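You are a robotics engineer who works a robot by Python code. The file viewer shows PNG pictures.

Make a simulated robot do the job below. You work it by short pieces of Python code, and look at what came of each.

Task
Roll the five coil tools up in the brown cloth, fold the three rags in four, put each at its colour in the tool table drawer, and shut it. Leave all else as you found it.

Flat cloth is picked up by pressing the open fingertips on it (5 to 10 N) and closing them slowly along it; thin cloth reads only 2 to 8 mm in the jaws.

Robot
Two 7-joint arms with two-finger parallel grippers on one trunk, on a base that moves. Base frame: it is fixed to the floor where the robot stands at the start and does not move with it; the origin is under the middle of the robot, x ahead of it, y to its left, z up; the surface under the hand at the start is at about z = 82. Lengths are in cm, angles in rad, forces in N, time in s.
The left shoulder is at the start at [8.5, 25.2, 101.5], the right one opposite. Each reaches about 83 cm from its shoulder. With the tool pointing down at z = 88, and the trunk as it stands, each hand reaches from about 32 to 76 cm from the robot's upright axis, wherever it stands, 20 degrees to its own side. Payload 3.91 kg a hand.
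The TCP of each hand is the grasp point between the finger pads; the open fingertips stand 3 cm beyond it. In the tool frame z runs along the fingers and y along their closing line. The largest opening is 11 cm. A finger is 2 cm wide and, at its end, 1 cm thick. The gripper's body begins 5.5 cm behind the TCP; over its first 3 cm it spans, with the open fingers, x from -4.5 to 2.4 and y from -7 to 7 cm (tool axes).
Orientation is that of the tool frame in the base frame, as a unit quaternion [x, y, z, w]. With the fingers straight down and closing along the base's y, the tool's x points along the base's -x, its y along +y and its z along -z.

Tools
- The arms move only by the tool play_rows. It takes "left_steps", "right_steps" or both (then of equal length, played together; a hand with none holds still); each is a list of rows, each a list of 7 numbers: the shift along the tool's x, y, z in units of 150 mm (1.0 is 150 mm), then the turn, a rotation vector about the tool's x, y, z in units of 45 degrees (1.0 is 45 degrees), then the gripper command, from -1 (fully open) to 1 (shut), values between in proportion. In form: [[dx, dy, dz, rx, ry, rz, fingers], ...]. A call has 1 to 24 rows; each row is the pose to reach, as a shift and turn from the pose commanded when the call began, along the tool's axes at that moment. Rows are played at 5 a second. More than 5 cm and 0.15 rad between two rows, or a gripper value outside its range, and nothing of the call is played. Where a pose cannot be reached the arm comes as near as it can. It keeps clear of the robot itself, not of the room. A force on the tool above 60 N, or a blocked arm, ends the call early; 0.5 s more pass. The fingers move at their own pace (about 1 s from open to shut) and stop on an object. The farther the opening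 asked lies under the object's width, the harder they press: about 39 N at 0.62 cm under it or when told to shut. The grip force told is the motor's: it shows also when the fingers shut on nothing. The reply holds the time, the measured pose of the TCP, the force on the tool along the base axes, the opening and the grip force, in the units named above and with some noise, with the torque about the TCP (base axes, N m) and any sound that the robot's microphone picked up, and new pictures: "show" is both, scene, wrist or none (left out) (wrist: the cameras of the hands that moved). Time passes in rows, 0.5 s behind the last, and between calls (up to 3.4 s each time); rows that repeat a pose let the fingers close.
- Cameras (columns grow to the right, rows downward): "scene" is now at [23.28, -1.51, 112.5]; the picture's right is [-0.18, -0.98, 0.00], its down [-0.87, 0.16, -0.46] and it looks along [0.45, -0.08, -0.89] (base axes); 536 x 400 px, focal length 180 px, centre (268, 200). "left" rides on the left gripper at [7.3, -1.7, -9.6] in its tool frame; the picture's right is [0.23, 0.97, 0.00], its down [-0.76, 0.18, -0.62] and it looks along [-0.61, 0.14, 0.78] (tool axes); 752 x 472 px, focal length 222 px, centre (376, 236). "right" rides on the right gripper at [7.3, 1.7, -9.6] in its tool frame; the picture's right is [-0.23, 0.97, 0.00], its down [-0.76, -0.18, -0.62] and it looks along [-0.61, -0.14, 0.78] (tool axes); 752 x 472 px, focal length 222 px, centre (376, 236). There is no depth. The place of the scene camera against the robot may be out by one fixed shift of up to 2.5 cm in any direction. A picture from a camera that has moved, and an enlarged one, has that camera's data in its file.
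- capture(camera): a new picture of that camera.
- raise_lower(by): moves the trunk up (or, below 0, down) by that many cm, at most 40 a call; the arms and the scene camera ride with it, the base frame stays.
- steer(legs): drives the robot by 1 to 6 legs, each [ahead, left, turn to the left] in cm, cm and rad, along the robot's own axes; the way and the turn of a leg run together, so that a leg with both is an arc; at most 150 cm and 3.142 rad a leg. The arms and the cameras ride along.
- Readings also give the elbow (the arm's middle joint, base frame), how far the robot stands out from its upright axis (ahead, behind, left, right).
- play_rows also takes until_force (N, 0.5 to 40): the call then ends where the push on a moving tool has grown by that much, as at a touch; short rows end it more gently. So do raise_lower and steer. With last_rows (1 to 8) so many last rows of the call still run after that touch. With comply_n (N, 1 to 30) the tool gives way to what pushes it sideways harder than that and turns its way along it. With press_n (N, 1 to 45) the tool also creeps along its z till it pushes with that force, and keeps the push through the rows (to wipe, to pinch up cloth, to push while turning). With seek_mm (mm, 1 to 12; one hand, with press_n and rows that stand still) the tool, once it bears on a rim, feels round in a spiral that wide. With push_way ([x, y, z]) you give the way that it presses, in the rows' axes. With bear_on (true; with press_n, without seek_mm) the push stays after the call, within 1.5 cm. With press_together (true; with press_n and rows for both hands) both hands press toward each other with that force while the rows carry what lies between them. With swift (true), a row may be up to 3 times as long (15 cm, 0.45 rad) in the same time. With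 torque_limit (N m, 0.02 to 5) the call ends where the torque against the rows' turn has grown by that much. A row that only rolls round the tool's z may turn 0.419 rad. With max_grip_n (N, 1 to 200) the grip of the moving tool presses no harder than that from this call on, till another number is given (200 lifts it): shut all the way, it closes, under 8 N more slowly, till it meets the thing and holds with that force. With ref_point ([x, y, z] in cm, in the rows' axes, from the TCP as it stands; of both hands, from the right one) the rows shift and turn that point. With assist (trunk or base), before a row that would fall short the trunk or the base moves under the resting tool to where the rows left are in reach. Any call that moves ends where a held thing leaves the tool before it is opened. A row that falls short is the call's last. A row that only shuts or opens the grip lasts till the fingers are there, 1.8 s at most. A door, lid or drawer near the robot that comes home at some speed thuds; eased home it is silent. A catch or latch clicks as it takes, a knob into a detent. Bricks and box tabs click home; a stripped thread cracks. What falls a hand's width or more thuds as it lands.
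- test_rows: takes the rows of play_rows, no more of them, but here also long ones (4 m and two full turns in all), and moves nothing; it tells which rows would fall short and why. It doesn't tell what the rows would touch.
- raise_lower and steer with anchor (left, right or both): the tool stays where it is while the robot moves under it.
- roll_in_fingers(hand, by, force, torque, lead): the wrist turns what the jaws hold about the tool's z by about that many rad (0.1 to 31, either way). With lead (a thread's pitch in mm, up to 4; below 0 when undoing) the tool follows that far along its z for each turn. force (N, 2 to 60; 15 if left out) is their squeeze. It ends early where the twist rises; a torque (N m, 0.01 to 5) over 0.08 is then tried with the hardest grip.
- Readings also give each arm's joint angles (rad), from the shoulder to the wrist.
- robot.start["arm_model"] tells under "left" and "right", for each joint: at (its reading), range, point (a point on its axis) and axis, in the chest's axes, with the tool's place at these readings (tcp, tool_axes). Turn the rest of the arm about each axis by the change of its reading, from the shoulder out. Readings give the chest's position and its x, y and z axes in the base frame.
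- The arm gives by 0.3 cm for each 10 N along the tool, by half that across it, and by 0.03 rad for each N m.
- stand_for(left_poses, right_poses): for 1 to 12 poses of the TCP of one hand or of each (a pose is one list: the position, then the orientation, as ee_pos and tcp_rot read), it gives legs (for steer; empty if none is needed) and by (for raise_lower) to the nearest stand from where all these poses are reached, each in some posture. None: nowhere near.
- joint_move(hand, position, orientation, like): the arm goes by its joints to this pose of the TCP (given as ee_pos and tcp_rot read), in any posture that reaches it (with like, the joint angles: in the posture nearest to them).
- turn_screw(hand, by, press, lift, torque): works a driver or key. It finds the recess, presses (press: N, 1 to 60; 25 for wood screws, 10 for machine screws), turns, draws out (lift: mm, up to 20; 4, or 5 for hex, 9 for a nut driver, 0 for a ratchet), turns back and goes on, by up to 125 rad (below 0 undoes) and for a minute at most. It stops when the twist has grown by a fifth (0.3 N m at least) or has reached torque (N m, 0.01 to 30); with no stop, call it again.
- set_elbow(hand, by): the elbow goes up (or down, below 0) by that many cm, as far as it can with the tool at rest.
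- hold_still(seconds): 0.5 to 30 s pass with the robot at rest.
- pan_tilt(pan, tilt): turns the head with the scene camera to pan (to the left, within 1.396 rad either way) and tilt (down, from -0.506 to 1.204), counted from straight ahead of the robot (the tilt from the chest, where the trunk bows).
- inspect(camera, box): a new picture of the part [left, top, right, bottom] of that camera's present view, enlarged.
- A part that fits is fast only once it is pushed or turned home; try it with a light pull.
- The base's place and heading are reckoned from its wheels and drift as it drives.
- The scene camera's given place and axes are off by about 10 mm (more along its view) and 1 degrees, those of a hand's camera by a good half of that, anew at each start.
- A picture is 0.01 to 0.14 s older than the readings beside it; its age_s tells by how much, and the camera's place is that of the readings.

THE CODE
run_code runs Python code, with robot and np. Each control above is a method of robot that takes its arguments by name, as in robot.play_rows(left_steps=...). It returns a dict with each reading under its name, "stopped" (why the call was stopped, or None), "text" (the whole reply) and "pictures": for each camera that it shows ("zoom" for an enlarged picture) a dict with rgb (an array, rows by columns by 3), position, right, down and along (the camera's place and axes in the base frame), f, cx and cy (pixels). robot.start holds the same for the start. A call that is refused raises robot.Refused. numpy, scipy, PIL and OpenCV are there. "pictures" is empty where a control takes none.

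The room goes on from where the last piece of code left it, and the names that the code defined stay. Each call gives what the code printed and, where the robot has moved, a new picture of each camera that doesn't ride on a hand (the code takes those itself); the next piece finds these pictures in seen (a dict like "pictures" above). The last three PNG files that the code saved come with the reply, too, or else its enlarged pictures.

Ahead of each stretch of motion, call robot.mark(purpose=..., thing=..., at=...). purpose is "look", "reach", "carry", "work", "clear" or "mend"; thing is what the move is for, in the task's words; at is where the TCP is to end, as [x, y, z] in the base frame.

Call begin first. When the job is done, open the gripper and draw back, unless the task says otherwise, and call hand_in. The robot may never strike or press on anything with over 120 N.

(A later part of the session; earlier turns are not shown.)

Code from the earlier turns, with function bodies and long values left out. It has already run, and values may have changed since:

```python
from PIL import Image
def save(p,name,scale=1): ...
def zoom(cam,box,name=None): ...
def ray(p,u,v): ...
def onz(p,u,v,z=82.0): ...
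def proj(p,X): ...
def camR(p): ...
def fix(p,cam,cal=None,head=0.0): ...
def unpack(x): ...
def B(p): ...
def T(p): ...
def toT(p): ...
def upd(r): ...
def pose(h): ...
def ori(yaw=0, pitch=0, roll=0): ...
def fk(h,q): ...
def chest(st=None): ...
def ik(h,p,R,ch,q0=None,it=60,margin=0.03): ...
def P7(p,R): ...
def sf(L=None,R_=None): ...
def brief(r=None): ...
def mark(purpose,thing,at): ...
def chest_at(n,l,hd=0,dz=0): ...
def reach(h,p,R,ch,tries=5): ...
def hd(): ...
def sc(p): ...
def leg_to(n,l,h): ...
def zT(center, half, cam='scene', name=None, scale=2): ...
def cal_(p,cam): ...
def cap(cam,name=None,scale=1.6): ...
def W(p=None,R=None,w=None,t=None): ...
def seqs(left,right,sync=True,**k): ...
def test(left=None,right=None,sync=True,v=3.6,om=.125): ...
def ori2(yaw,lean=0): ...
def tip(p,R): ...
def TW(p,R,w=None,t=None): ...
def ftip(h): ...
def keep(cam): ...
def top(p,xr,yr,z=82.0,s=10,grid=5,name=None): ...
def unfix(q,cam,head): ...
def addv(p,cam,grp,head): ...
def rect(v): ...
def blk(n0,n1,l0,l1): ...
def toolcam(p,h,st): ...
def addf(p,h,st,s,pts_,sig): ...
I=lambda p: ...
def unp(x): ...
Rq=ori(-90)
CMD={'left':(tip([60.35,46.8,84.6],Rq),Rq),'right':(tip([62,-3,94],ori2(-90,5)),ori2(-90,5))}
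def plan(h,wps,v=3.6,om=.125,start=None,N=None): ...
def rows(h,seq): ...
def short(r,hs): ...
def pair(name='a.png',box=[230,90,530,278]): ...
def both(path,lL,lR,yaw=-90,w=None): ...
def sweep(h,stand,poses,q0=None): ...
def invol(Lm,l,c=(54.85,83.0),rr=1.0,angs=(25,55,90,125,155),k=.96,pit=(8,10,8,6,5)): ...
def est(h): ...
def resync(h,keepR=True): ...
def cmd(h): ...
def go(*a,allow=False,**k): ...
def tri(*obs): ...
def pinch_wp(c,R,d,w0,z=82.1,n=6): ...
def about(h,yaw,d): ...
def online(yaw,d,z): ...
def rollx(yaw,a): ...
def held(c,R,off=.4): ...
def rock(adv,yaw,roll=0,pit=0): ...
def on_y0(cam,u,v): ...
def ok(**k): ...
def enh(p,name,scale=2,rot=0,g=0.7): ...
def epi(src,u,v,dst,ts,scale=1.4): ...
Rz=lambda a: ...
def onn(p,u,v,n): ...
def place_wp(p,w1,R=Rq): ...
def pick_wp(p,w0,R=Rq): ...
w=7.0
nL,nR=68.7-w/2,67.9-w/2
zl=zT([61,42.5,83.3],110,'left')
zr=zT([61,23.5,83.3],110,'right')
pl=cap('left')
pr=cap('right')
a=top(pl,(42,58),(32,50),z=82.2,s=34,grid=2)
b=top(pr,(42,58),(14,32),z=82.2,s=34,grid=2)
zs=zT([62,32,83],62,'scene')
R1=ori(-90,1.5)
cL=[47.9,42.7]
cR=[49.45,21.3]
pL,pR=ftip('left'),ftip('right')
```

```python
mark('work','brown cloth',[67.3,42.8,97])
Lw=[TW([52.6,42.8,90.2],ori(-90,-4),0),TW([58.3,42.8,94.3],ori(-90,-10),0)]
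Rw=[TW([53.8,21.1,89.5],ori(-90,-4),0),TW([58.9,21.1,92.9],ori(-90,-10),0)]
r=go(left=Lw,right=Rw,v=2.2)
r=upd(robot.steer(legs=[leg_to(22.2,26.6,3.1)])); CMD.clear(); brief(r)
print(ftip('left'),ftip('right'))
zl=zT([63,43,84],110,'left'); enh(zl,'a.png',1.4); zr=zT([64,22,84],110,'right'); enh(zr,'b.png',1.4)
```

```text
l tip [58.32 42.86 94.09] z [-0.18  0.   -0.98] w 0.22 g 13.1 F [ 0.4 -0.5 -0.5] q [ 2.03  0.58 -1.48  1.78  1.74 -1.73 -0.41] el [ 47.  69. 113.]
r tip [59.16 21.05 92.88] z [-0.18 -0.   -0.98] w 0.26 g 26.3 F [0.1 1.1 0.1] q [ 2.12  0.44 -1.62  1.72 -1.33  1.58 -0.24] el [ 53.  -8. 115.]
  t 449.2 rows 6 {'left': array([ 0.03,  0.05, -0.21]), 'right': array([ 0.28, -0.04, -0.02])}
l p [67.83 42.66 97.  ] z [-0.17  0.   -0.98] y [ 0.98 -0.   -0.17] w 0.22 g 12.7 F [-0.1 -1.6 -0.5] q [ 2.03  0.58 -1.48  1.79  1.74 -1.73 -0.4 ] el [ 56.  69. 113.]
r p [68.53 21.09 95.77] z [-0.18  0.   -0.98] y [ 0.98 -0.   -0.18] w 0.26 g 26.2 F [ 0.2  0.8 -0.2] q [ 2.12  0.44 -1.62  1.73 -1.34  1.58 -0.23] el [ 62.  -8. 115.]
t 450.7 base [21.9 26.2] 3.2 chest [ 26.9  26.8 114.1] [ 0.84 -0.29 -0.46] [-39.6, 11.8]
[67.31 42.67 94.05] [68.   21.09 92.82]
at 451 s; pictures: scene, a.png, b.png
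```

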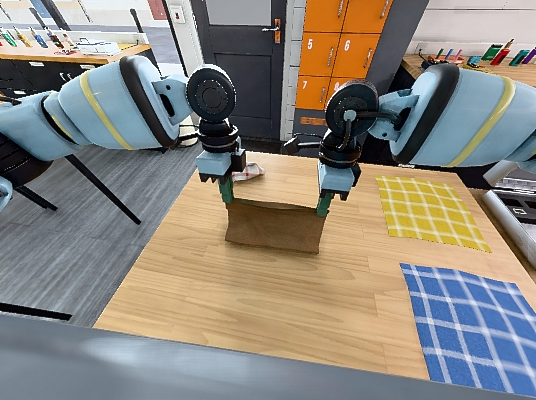

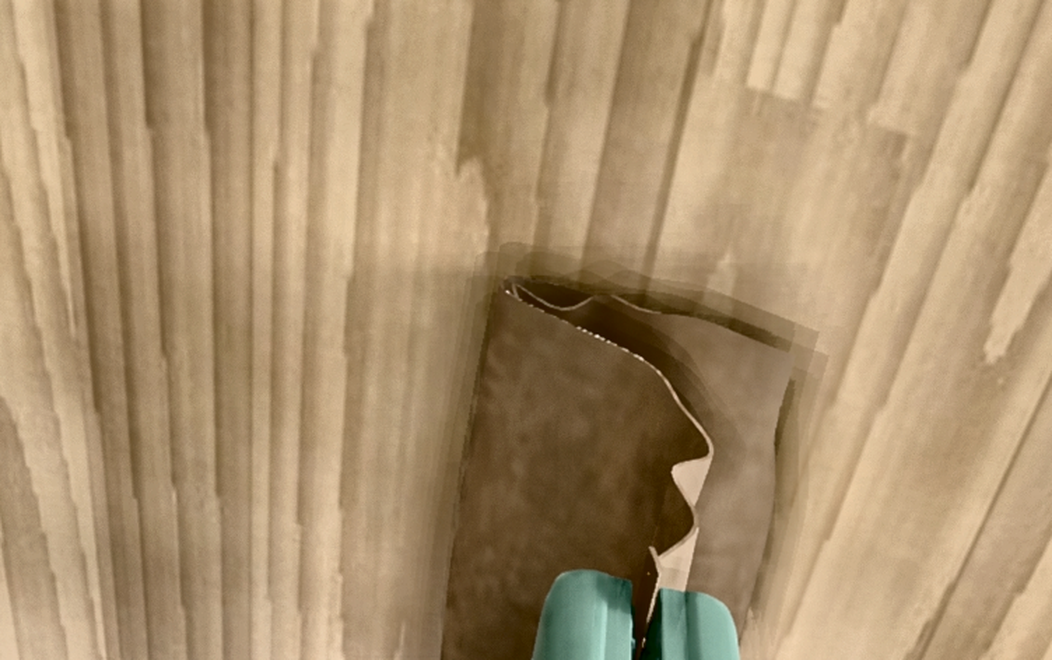

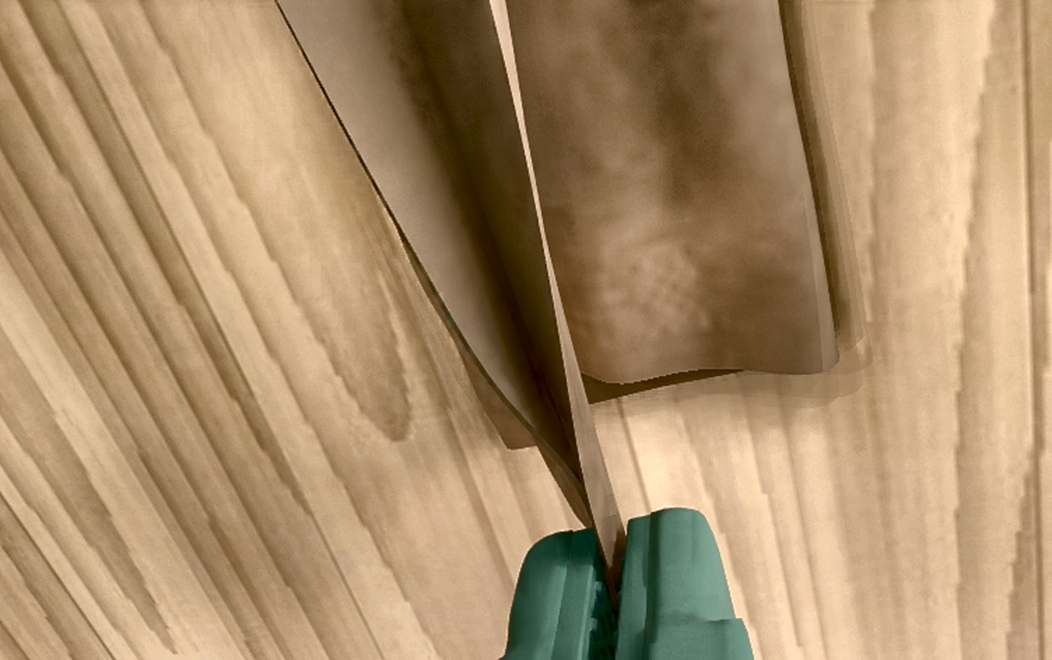

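```python
print('L bight',onz(zl,505/1.4,290/1.4,82.5),'L far',onz(zl,793/1.4,348/1.4,82.6),'R bight',onz(zr,505/1.4,448/1.4,82.6),'R far',onz(zr,836/1.4,360/1.4,82.9))
zs=zT([63,32,83],62,'scene'); top(zs,(56,72),(16,48),z=82.5,s=30,grid=2,name='c.png');
```

```text
L bight [62.01 43.23 82.5 ] L far [68.4  43.78 82.6 ] R bight [61.99 19.15 82.6 ] R far [69.83 19.97 82.9 ]
at 451 s; pictures: c.png
```

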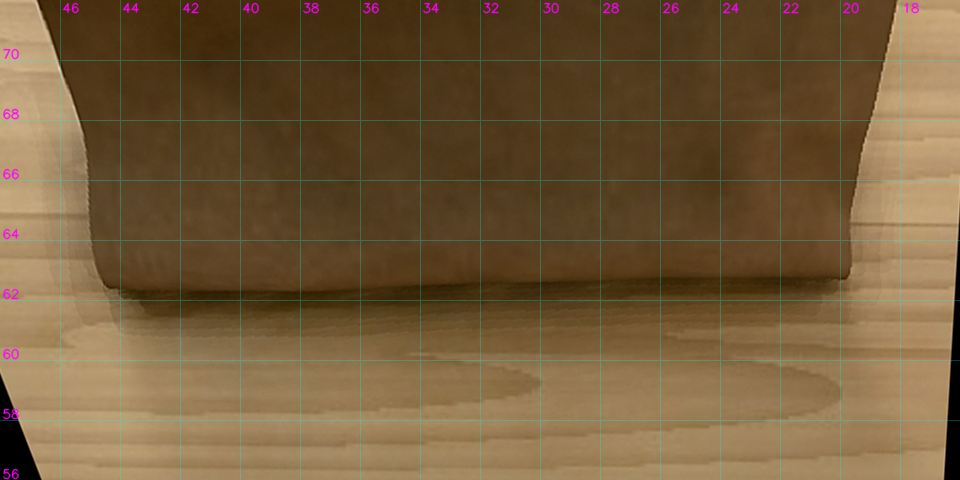

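```python
mark('work','brown cloth',[76.6,42.8,86.5])
Lw=[TW([72.2,42.7,91.2],ori(-90,-17),0),TW([74.7,42.7,87.0],ori(-90,-25),0),TW([75.0,42.7,84.2],ori(-90,-32),0)]
Rw=[TW([71.5,21.1,90.3],ori(-90,-17),0),TW([73.4,21.1,86.7],ori(-90,-25),0),TW([73.7,21.1,84.2],ori(-90,-32),0)]
r=go(left=Lw,right=Rw,v=2.0)
zl=zT([68,43,83.5],130,'left'); enh(zl,'a.png',1.4); zr=zT([68,22,83.5],130,'right'); enh(zr,'b.png',1.4)
zs=zT([69,32,83],62,'scene'); top(zs,(58,80),(16,48),z=83,s=30,grid=2,name='c.png');
```

```text
l tip [75.03 42.63 84.29] z [-0.53 -0.   -0.85] w 0.22 g 12.9 F [-0.1 -1.7  0. ] q [ 1.86  0.19 -1.55  0.82  1.76 -1.91 -0.95] el [ 60.  57. 107.]
r tip [73.57 20.94 84.4 ] z [-0.53 -0.   -0.85] w 0.26 g 26.4 F [0.4 0.8 0.3] q [ 1.9   0.18 -1.66  0.97 -1.21  1.78 -0.71] el [ 63.   0. 108.]
  t 453.0 rows 8 {'left': array([ 0.04, -0.06,  0.09]), 'right': array([-0.13, -0.16,  0.2 ])}
at 453 s; pictures: scene, a.png, b.png, c.png
```

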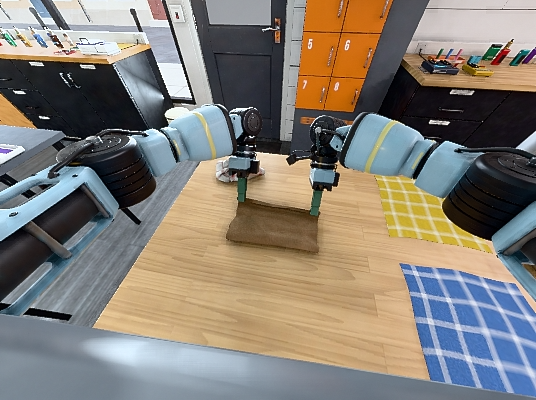

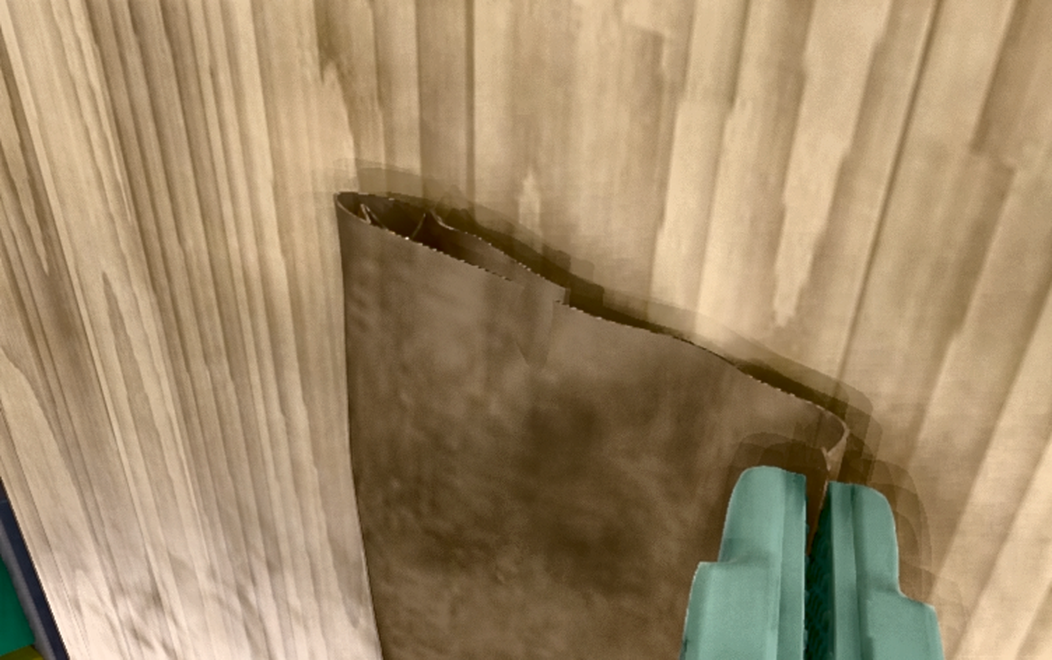

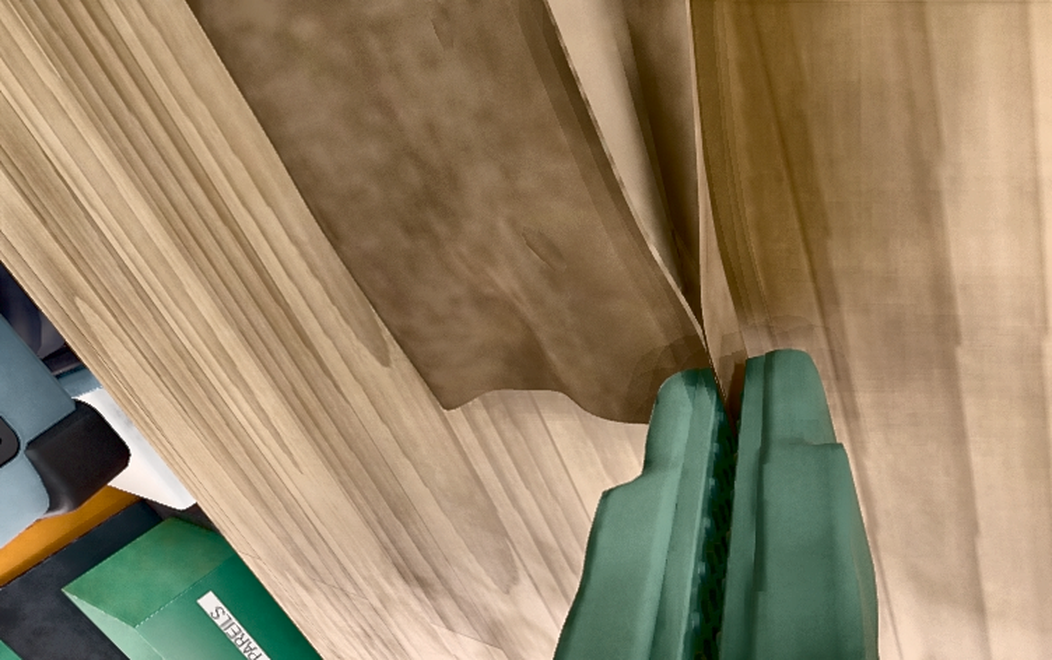

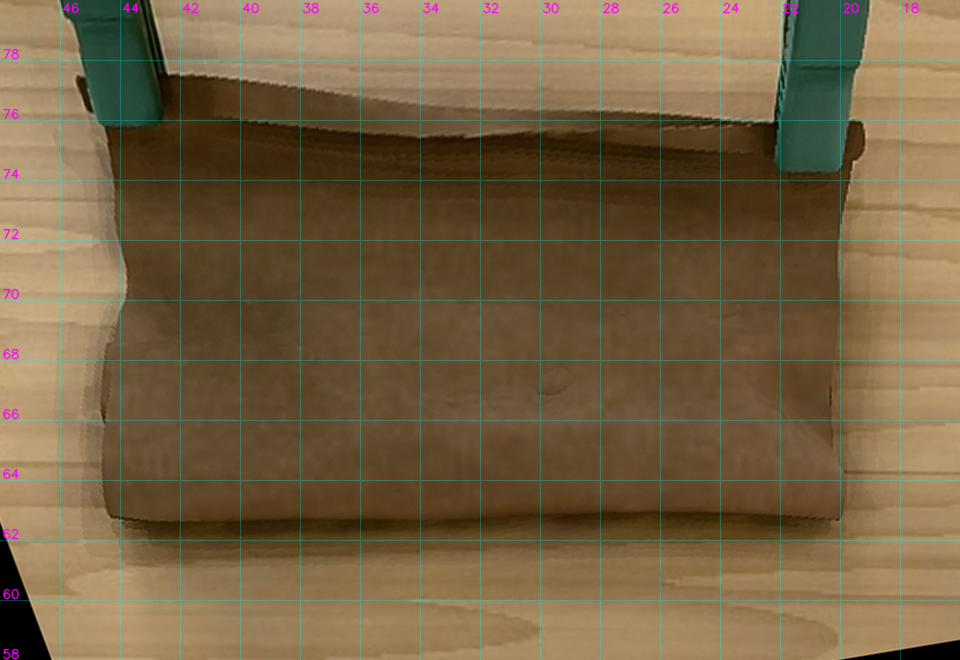

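```python
Lw=[TW([76.0,42.7,83.8],ori(-90,-26),0,t=2),TW([75.9,42.7,82.75],ori(-90,-10),0,t=3),TW([75.7,42.7,82.75],ori(-90,-6),3.6,t=3)]
Rw=[TW([74.7,21.1,83.8],ori(-90,-26),0,t=2),TW([74.6,21.1,82.75],ori(-90,-10),0,t=3),TW([74.4,21.1,82.75],ori(-90,-6),3.6,t=3)]
r=go(left=Lw,right=Rw,v=2.0)
zl=zT([72,43,83.],130,'left'); enh(zl,'a.png',1.4); zr=zT([73,23,83.],110,'right'); enh(zr,'b.png',1.4)
zs=zT([69,32,83],62,'scene'); top(zs,(58,80),(16,48),z=83,s=30,grid=2,name='c.png');
```

```text
l tip [75.48 42.73 82.75] z [-0.1  -0.01 -0.99] w 3.55 g 0.1 F [-0.   0.9  0.8] q [ 1.88  0.46 -1.58  1.44  1.52 -1.53 -0.64] el [ 57.  65. 108.]
r tip [74.47 21.08 82.75] z [-0.11  0.   -0.99] w 3.6 g 0.0 F [-0.5  0.2 -0.6] q [ 1.97  0.36 -1.72  1.48 -1.53  1.43 -0.4 ] el [ 62.  -6. 110.]
  t 455.0 rows 8 {'left': array([-0.23,  0.04, -0.  ]), 'right': array([ 0.08, -0.02, -0.  ])}
at 455 s; pictures: scene, a.png, b.png, c.png
```

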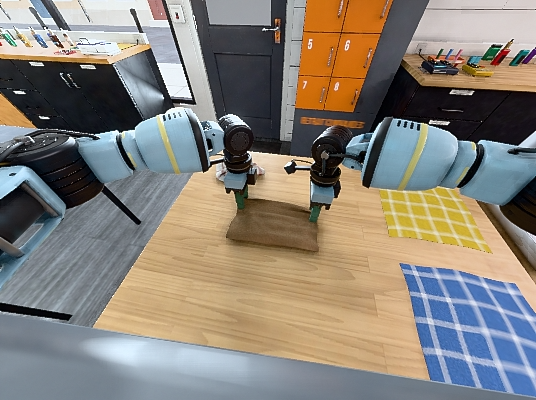

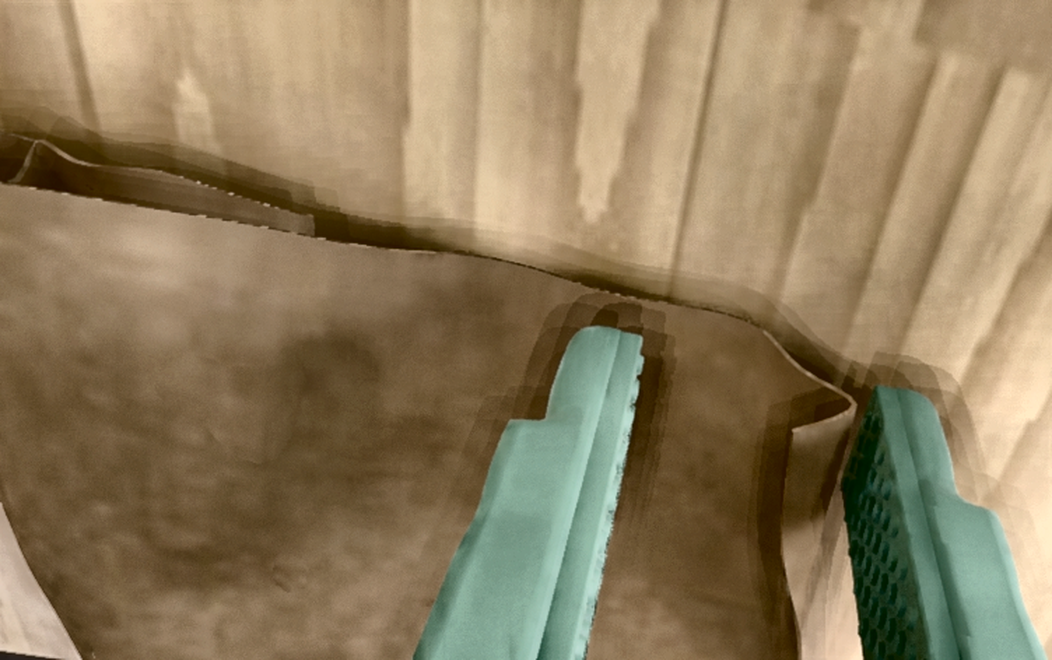

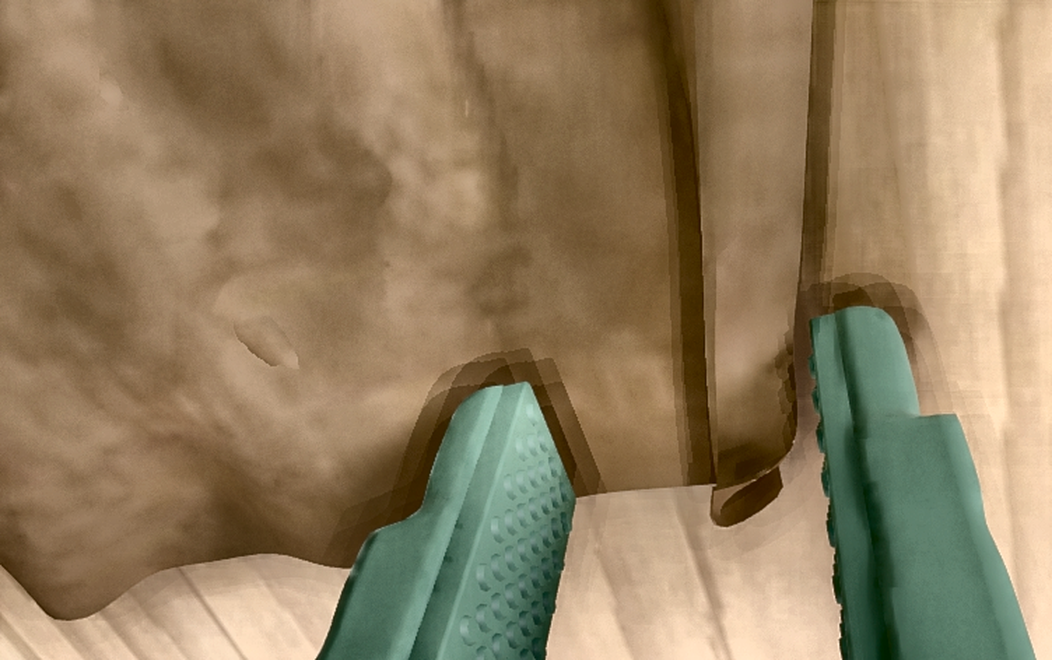

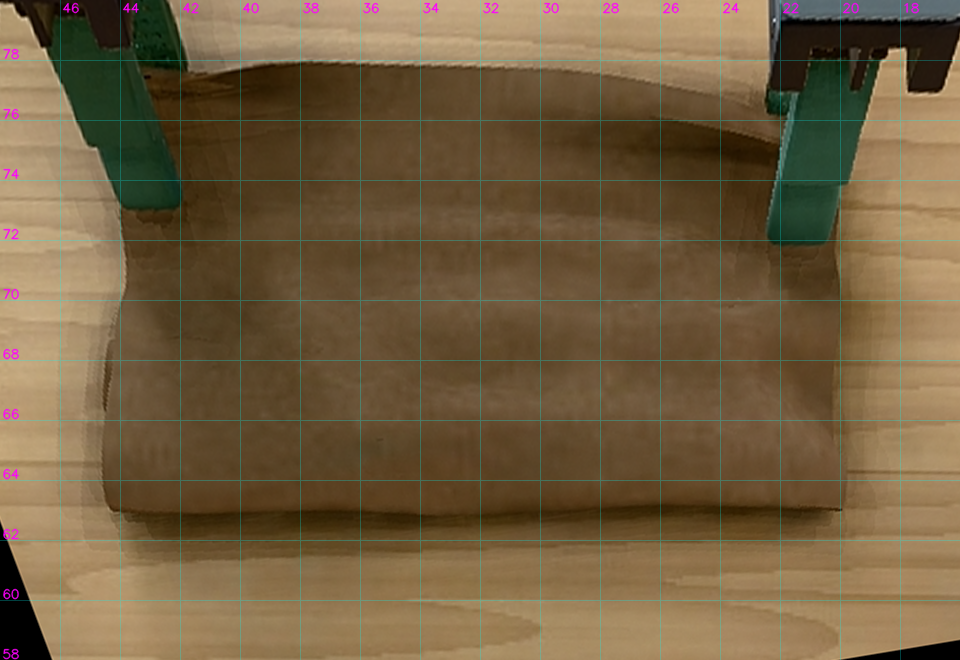

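```python
mark('clear','brown cloth',[80,42.7,88])
Lw=[TW([78.5,42.7,82.7],Rq,3.6,t=3),TW([81.0,42.7,82.75],ori(-90,3),3.6,t=3),TW([80,42.5,86],Rq,2.5,t=2),TW([73,41,88],Rq,0.5,t=3)]
Rw=[TW([77.2,21.1,82.7],Rq,3.6,t=3),TW([79.7,21.1,82.75],ori(-90,3),3.6,t=3),TW([79,21.5,86],Rq,2.5,t=2),TW([73,23,88],Rq,0.5,t=3)]
r=go(left=Lw,right=Rw,v=2.5)
zl=zT([70,42,83.],130,'left'); enh(zl,'a.png',1.4); zr=zT([70,23,83.],130,'right'); enh(zr,'b.png',1.4)
zs=zT([70,32,83],62,'scene'); top(zs,(58,82),(16,48),z=83,s=30,grid=2,name='c.png');
```

```text
l tip [72.91 41.02 88.16] z [ 0. -0. -1.] w 0.58 g 0.0 F [-0.4  0.2 -0.5] q [ 1.97  0.52 -1.56  1.69  1.5  -1.55 -0.45] el [ 57.  67. 111.]
r tip [73.09 22.68 88.35] z [ 0.01 -0.01 -1.  ] w 0.4 g 0.0 F [ 0.2 -0.8  0.2] q [ 2.08  0.38 -1.7   1.64 -1.56  1.46 -0.25] el [ 63.  -6. 114.]
  t 457.8 rows 11 {'left': array([-0.1 ,  0.03,  0.16]), 'right': array([ 0.07, -0.3 ,  0.35])}
at 458 s; pictures: scene, a.png, b.png, c.png
```

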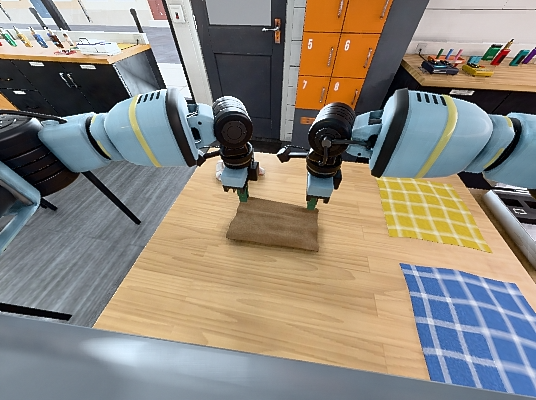

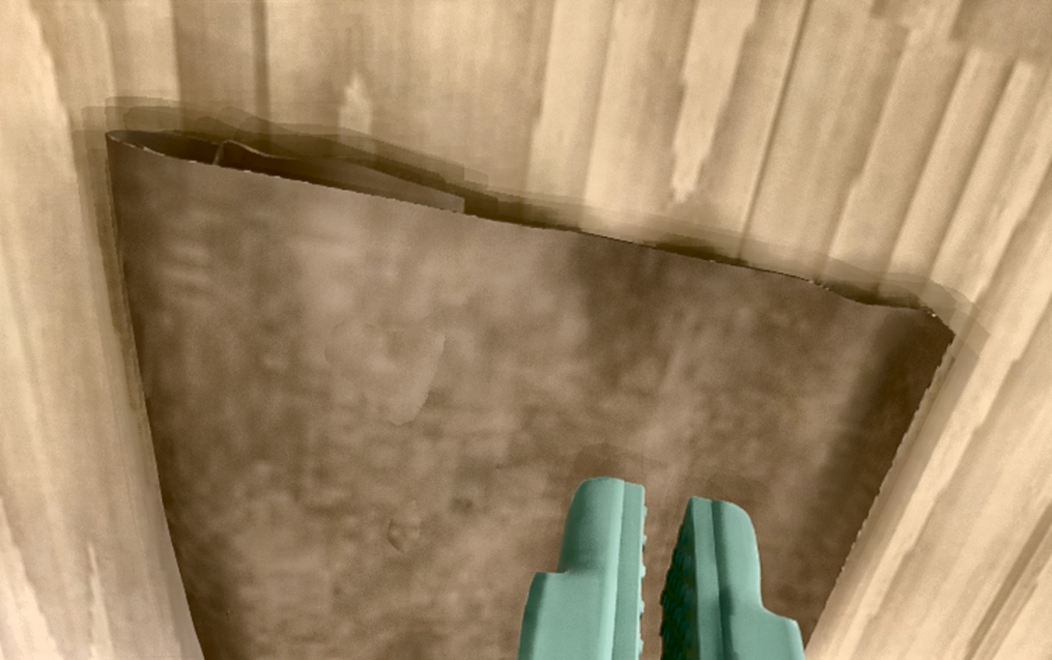

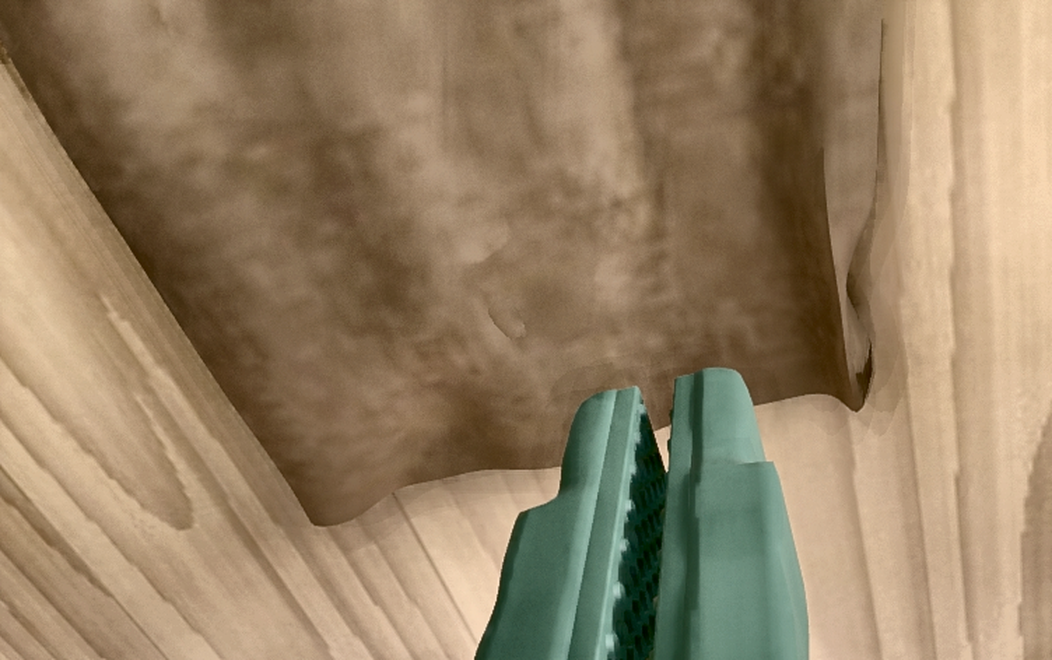

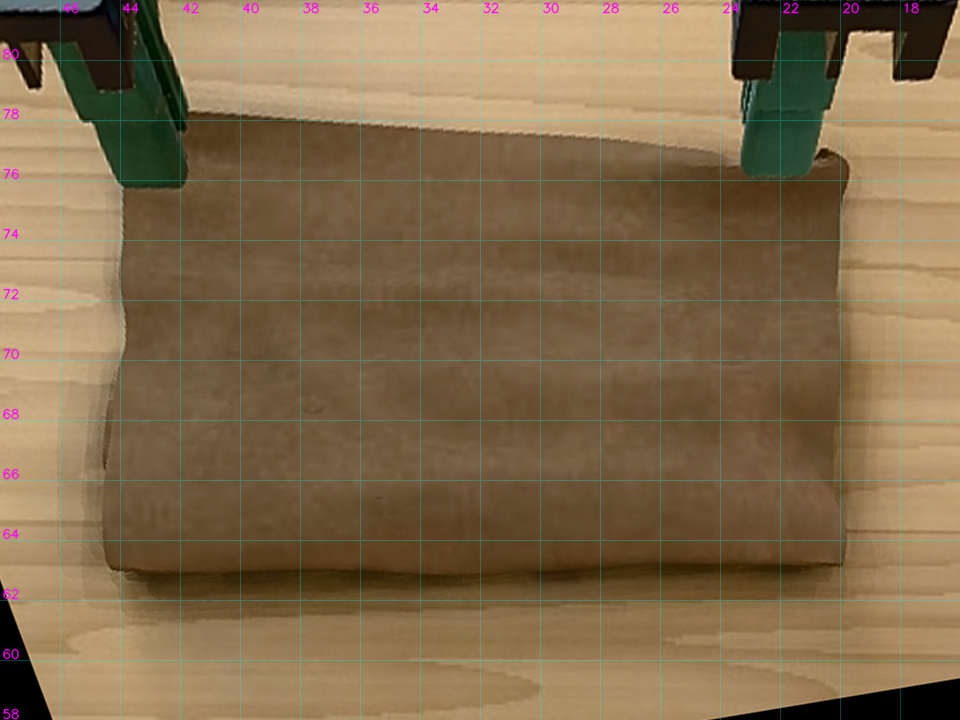

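```python
mark('work','brown cloth',[63,29.3,87])
r=go(left=[TW([70,52,90],Rq,3.5)],right=[TW([71.2,28,86.5],Rq,2.4),TW([70.7,29.2,84.3],Rq,2.4,t=3)],quiet=True)
r=go(right=[TW([70.7,29.2,83.8],Rq,2.4,t=3),TW([63.7,29.2,83.8],Rq,2.4,t=11)],press_n=3)
zl=zT([64,42,83.],110,'left'); enh(zl,'a.png',1.4); zr=cap('right','b.png')
zs=zT([66,32,83],72,'scene'); top(zs,(52,80),(16,48),z=83,s=28,grid=2,name='c.png');
```

```text
r tip [63.76 28.93 83.79] z [ 0.01 -0.01 -1.  ] w 2.42 g 0.1 F [ 1.2 -0.5  4.5] q [ 2.    0.23 -1.76  1.82 -1.66  1.4   0.09] el [ 63.  -1. 112.]
  t 462.4 rows 14 {'right': array([ 0.05, -0.25, -0.01])}
at 463 s; pictures: scene, a.png, b.png, c.png
```

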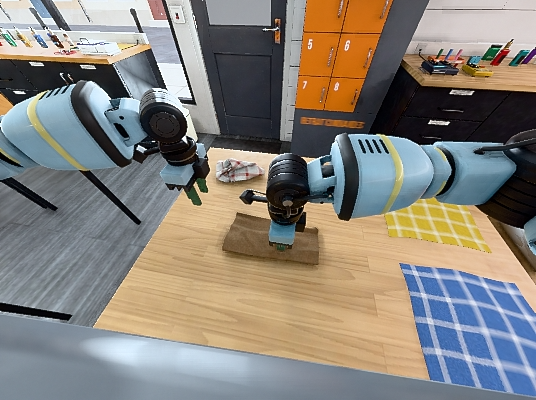

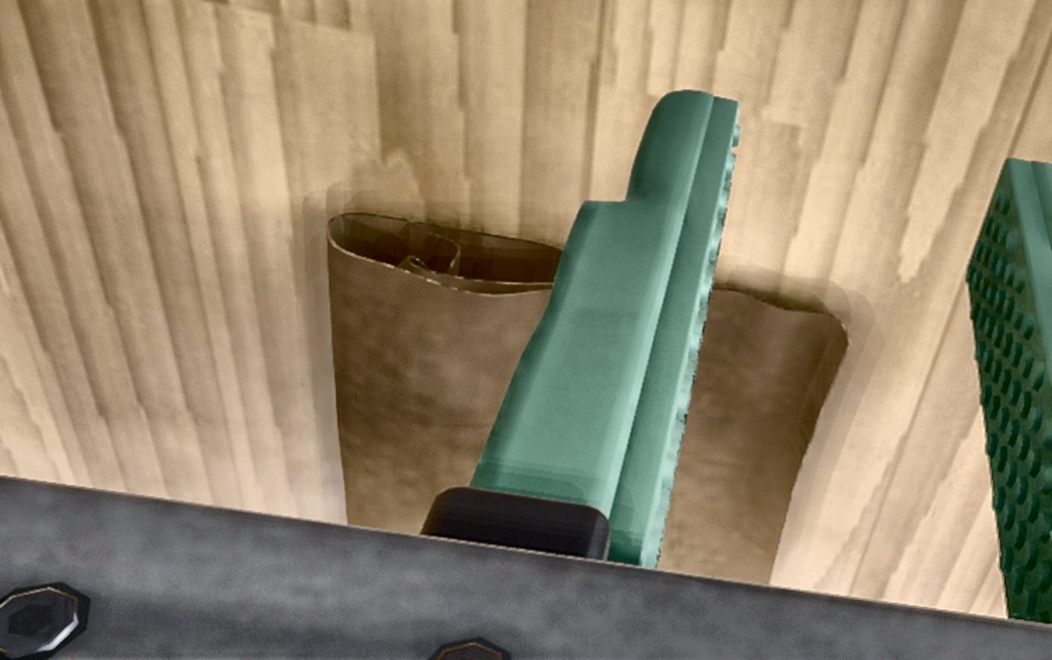

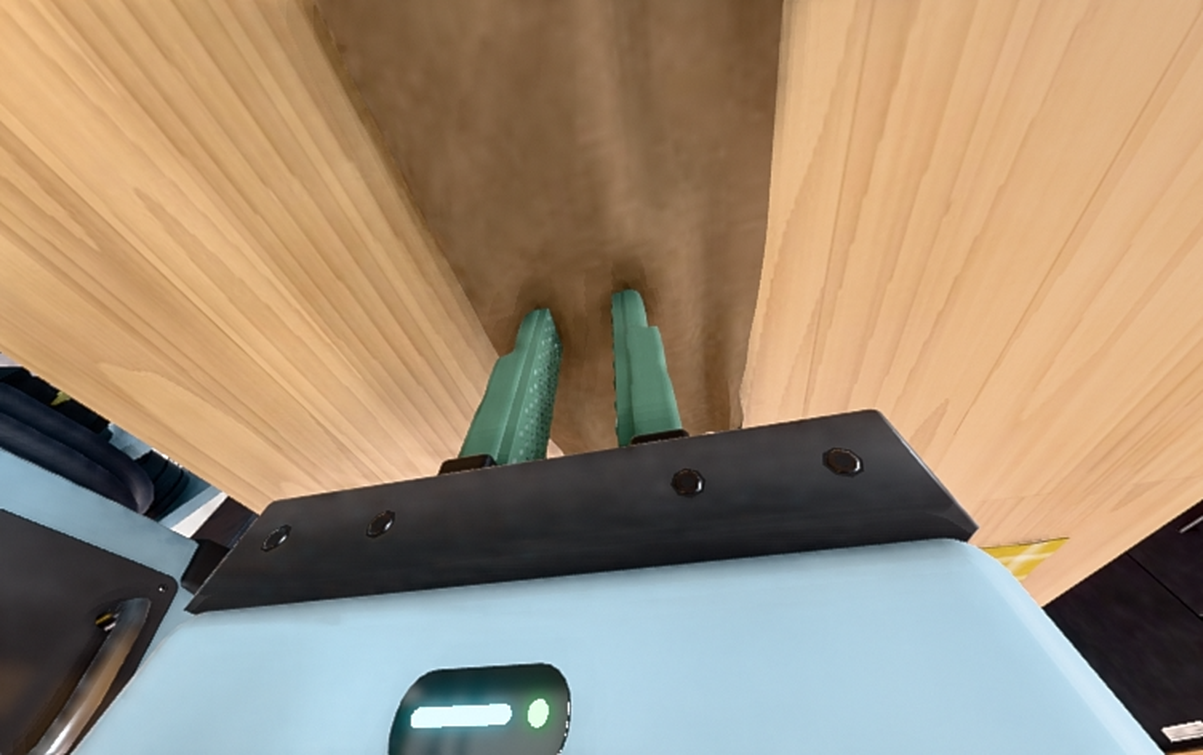

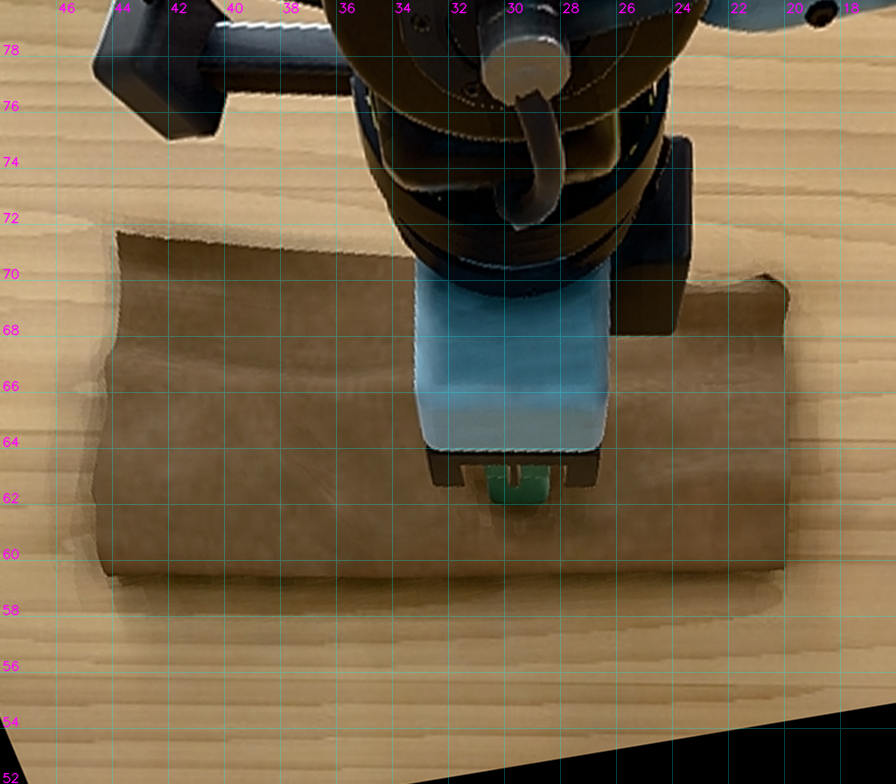

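```python
mark('work','brown cloth',[55.6,29.3,87])
r=go(right=[TW([55.6,29.2,83.8],Rq,2.4,t=13)],press_n=3)
mark('clear','brown cloth',[60,20,93])
r=go(right=[TW([55.6,29.2,86.5],Rq,2.4,t=2),TW([62,20,92],Rq,3.0)],quiet=True)
zl=zT([60,42,83.],110,'left'); enh(zl,'a.png',1.4); zr=zT([59,22,83.],110,'right'); enh(zr,'b.png',1.4)
zs=zT([60,32,83],72,'scene'); top(zs,(50,70),(16,48),z=83,s=28,grid=2,name='c.png');
```

```text
r tip [55.57 29.19 83.74] z [-0. -0. -1.] w 2.42 g 0.3 F [-0.   1.6  3.9] q [ 1.99  0.2  -1.76  2.05 -1.71  1.42  0.36] el [ 63.  -1. 111.]
  t 465.7 rows 13 {'right': array([-0.03, -0.01, -0.06])}
at 468 s; pictures: scene, a.png, b.png, c.png
```

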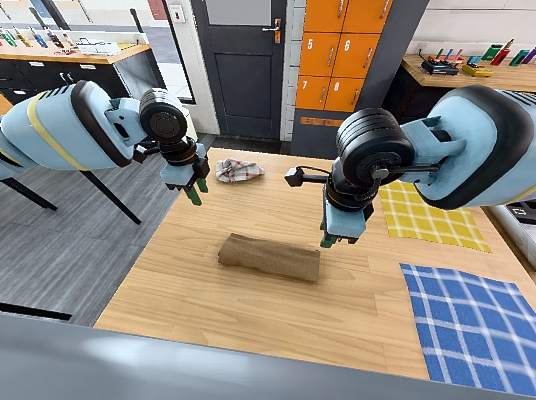

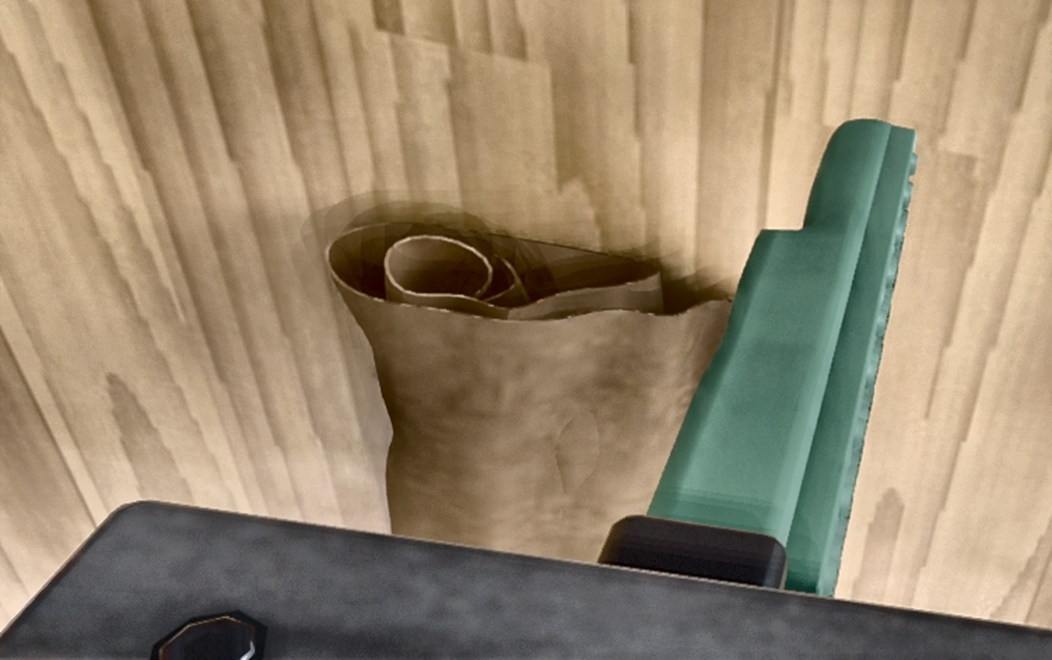

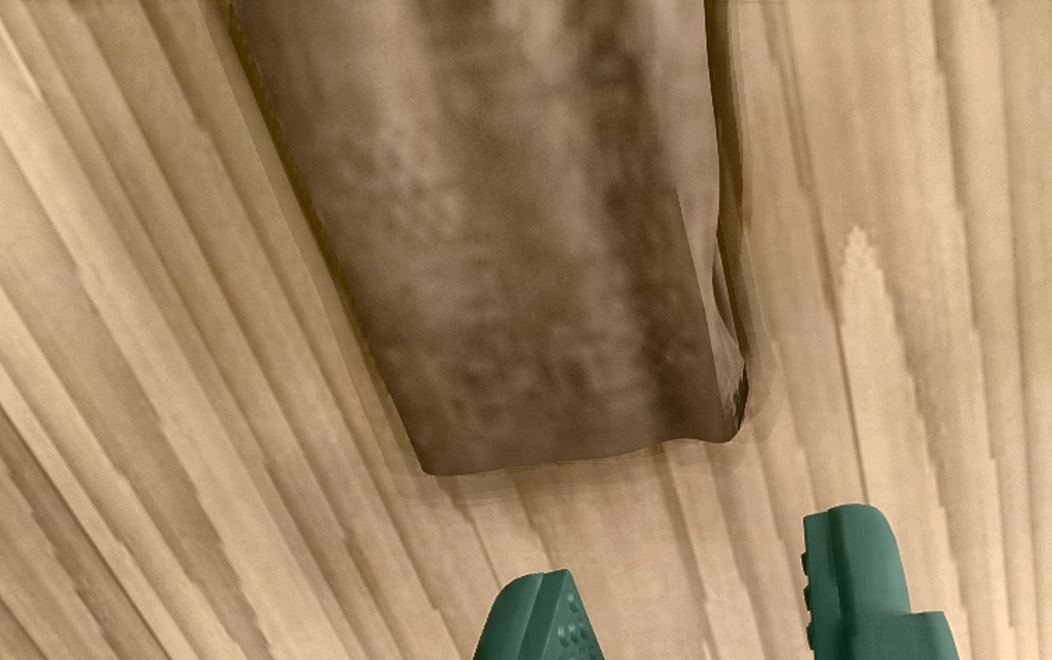

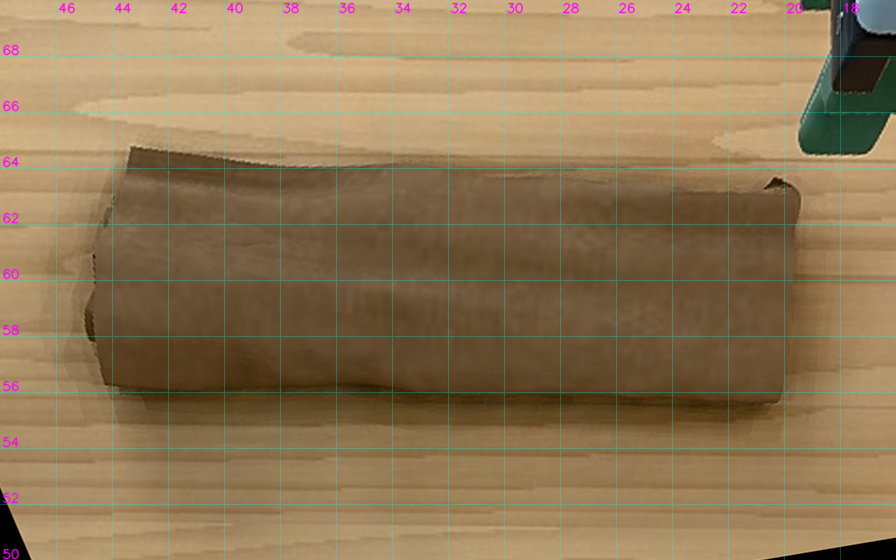

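```python
zs=zT([91,49,83],32,'scene','a.png',2); zl=zT([91,49,83],95,'left','b.png',1.6); top(zs,(80,104),(34,64),z=82.5,s=30,grid=2,name='c.png');
```

```text
at 468 s; pictures: a.png, b.png, c.png
```

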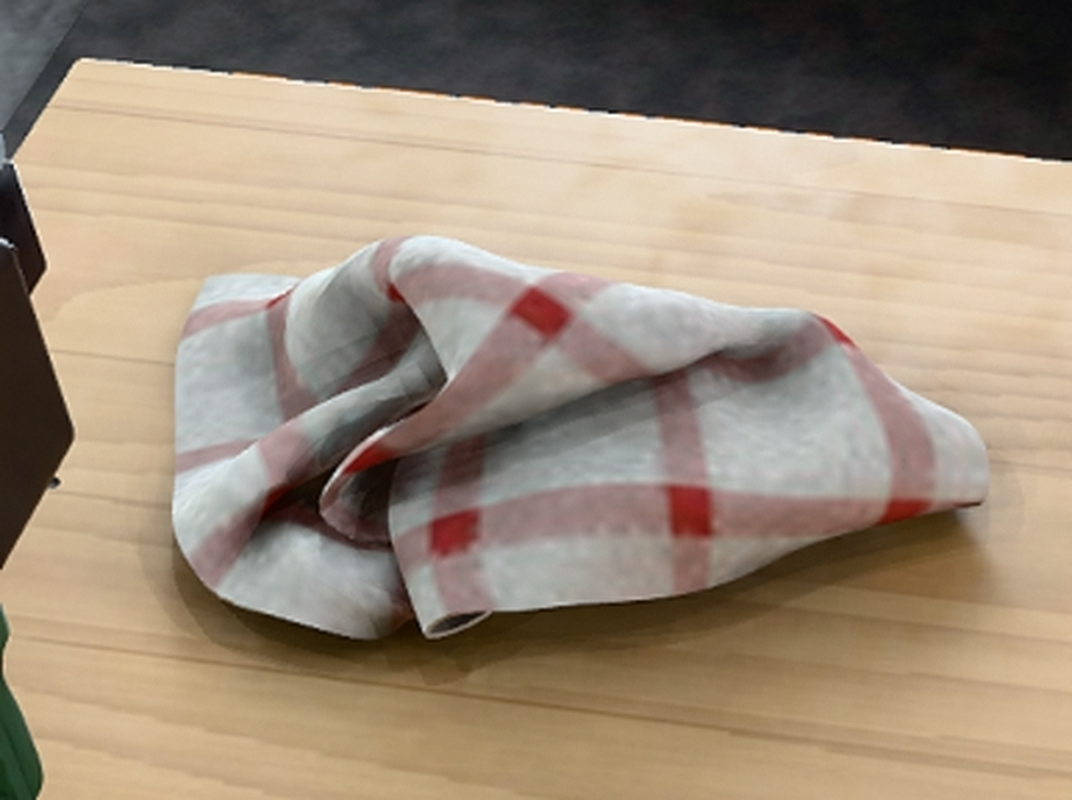

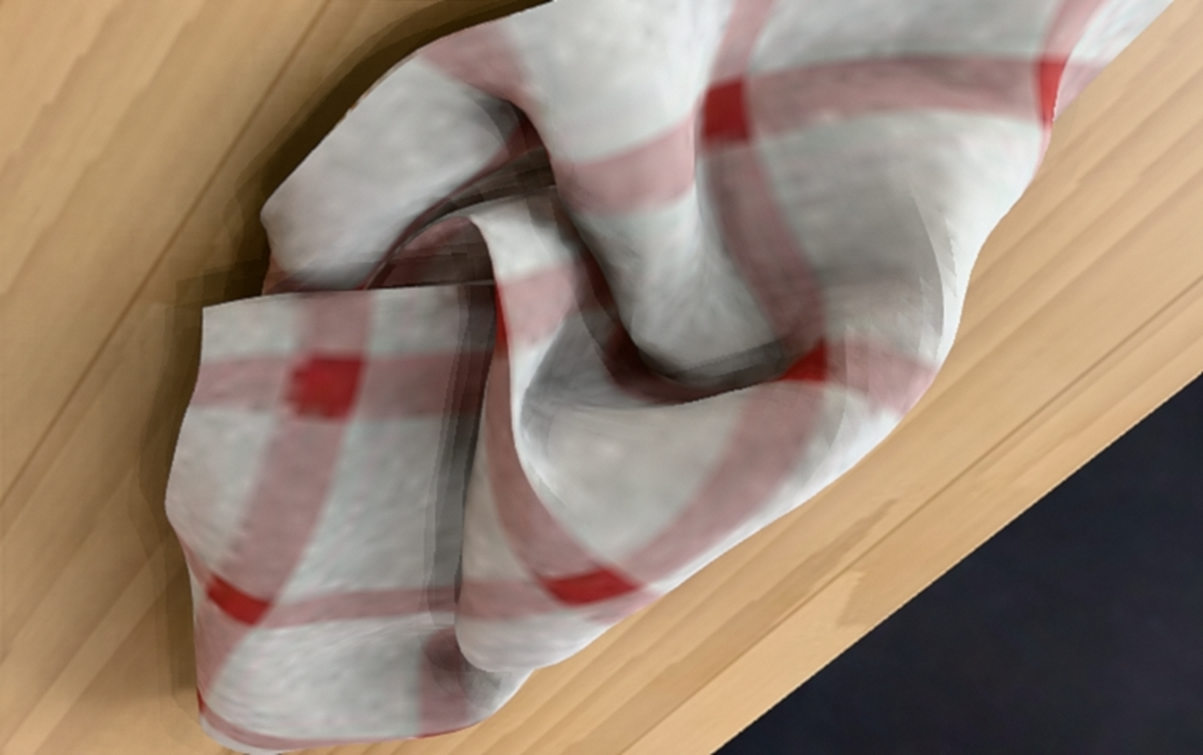

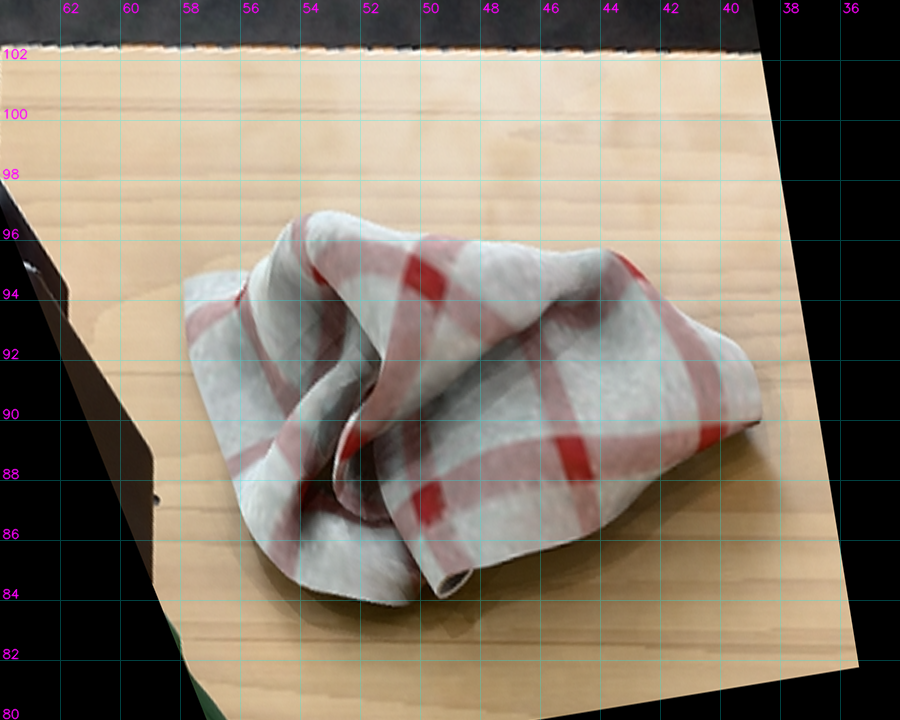

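```python
mark('reach','white rag',[89,53,95])
Rw_=ori(-70,22)
k=dict(left=[TW([80,52,93],ori(-80,12),3.6),TW([89.5,52,92],Rw_,3.6)])
r=go(**k)
pl=cap('left','l.png'); zl=zT([91,53,83],150,'left','b.png',1.6); print(pl['position'])
```

```text
l tip [89.46 52.06 92.01] z [ 0.37 -0.   -0.93] w 3.54 g 0.0 F [ 0.4 -0.2 -1.6] q [ 1.99  0.59 -1.5   1.34  1.27 -1.3  -0.5 ] el [ 56.  70. 112.]
  t 469.3 rows 6 {'left': array([-0.04,  0.08,  0.01])}
[ 81.02  58.66 101.99]
at 469 s; pictures: scene, l.png, b.png
```

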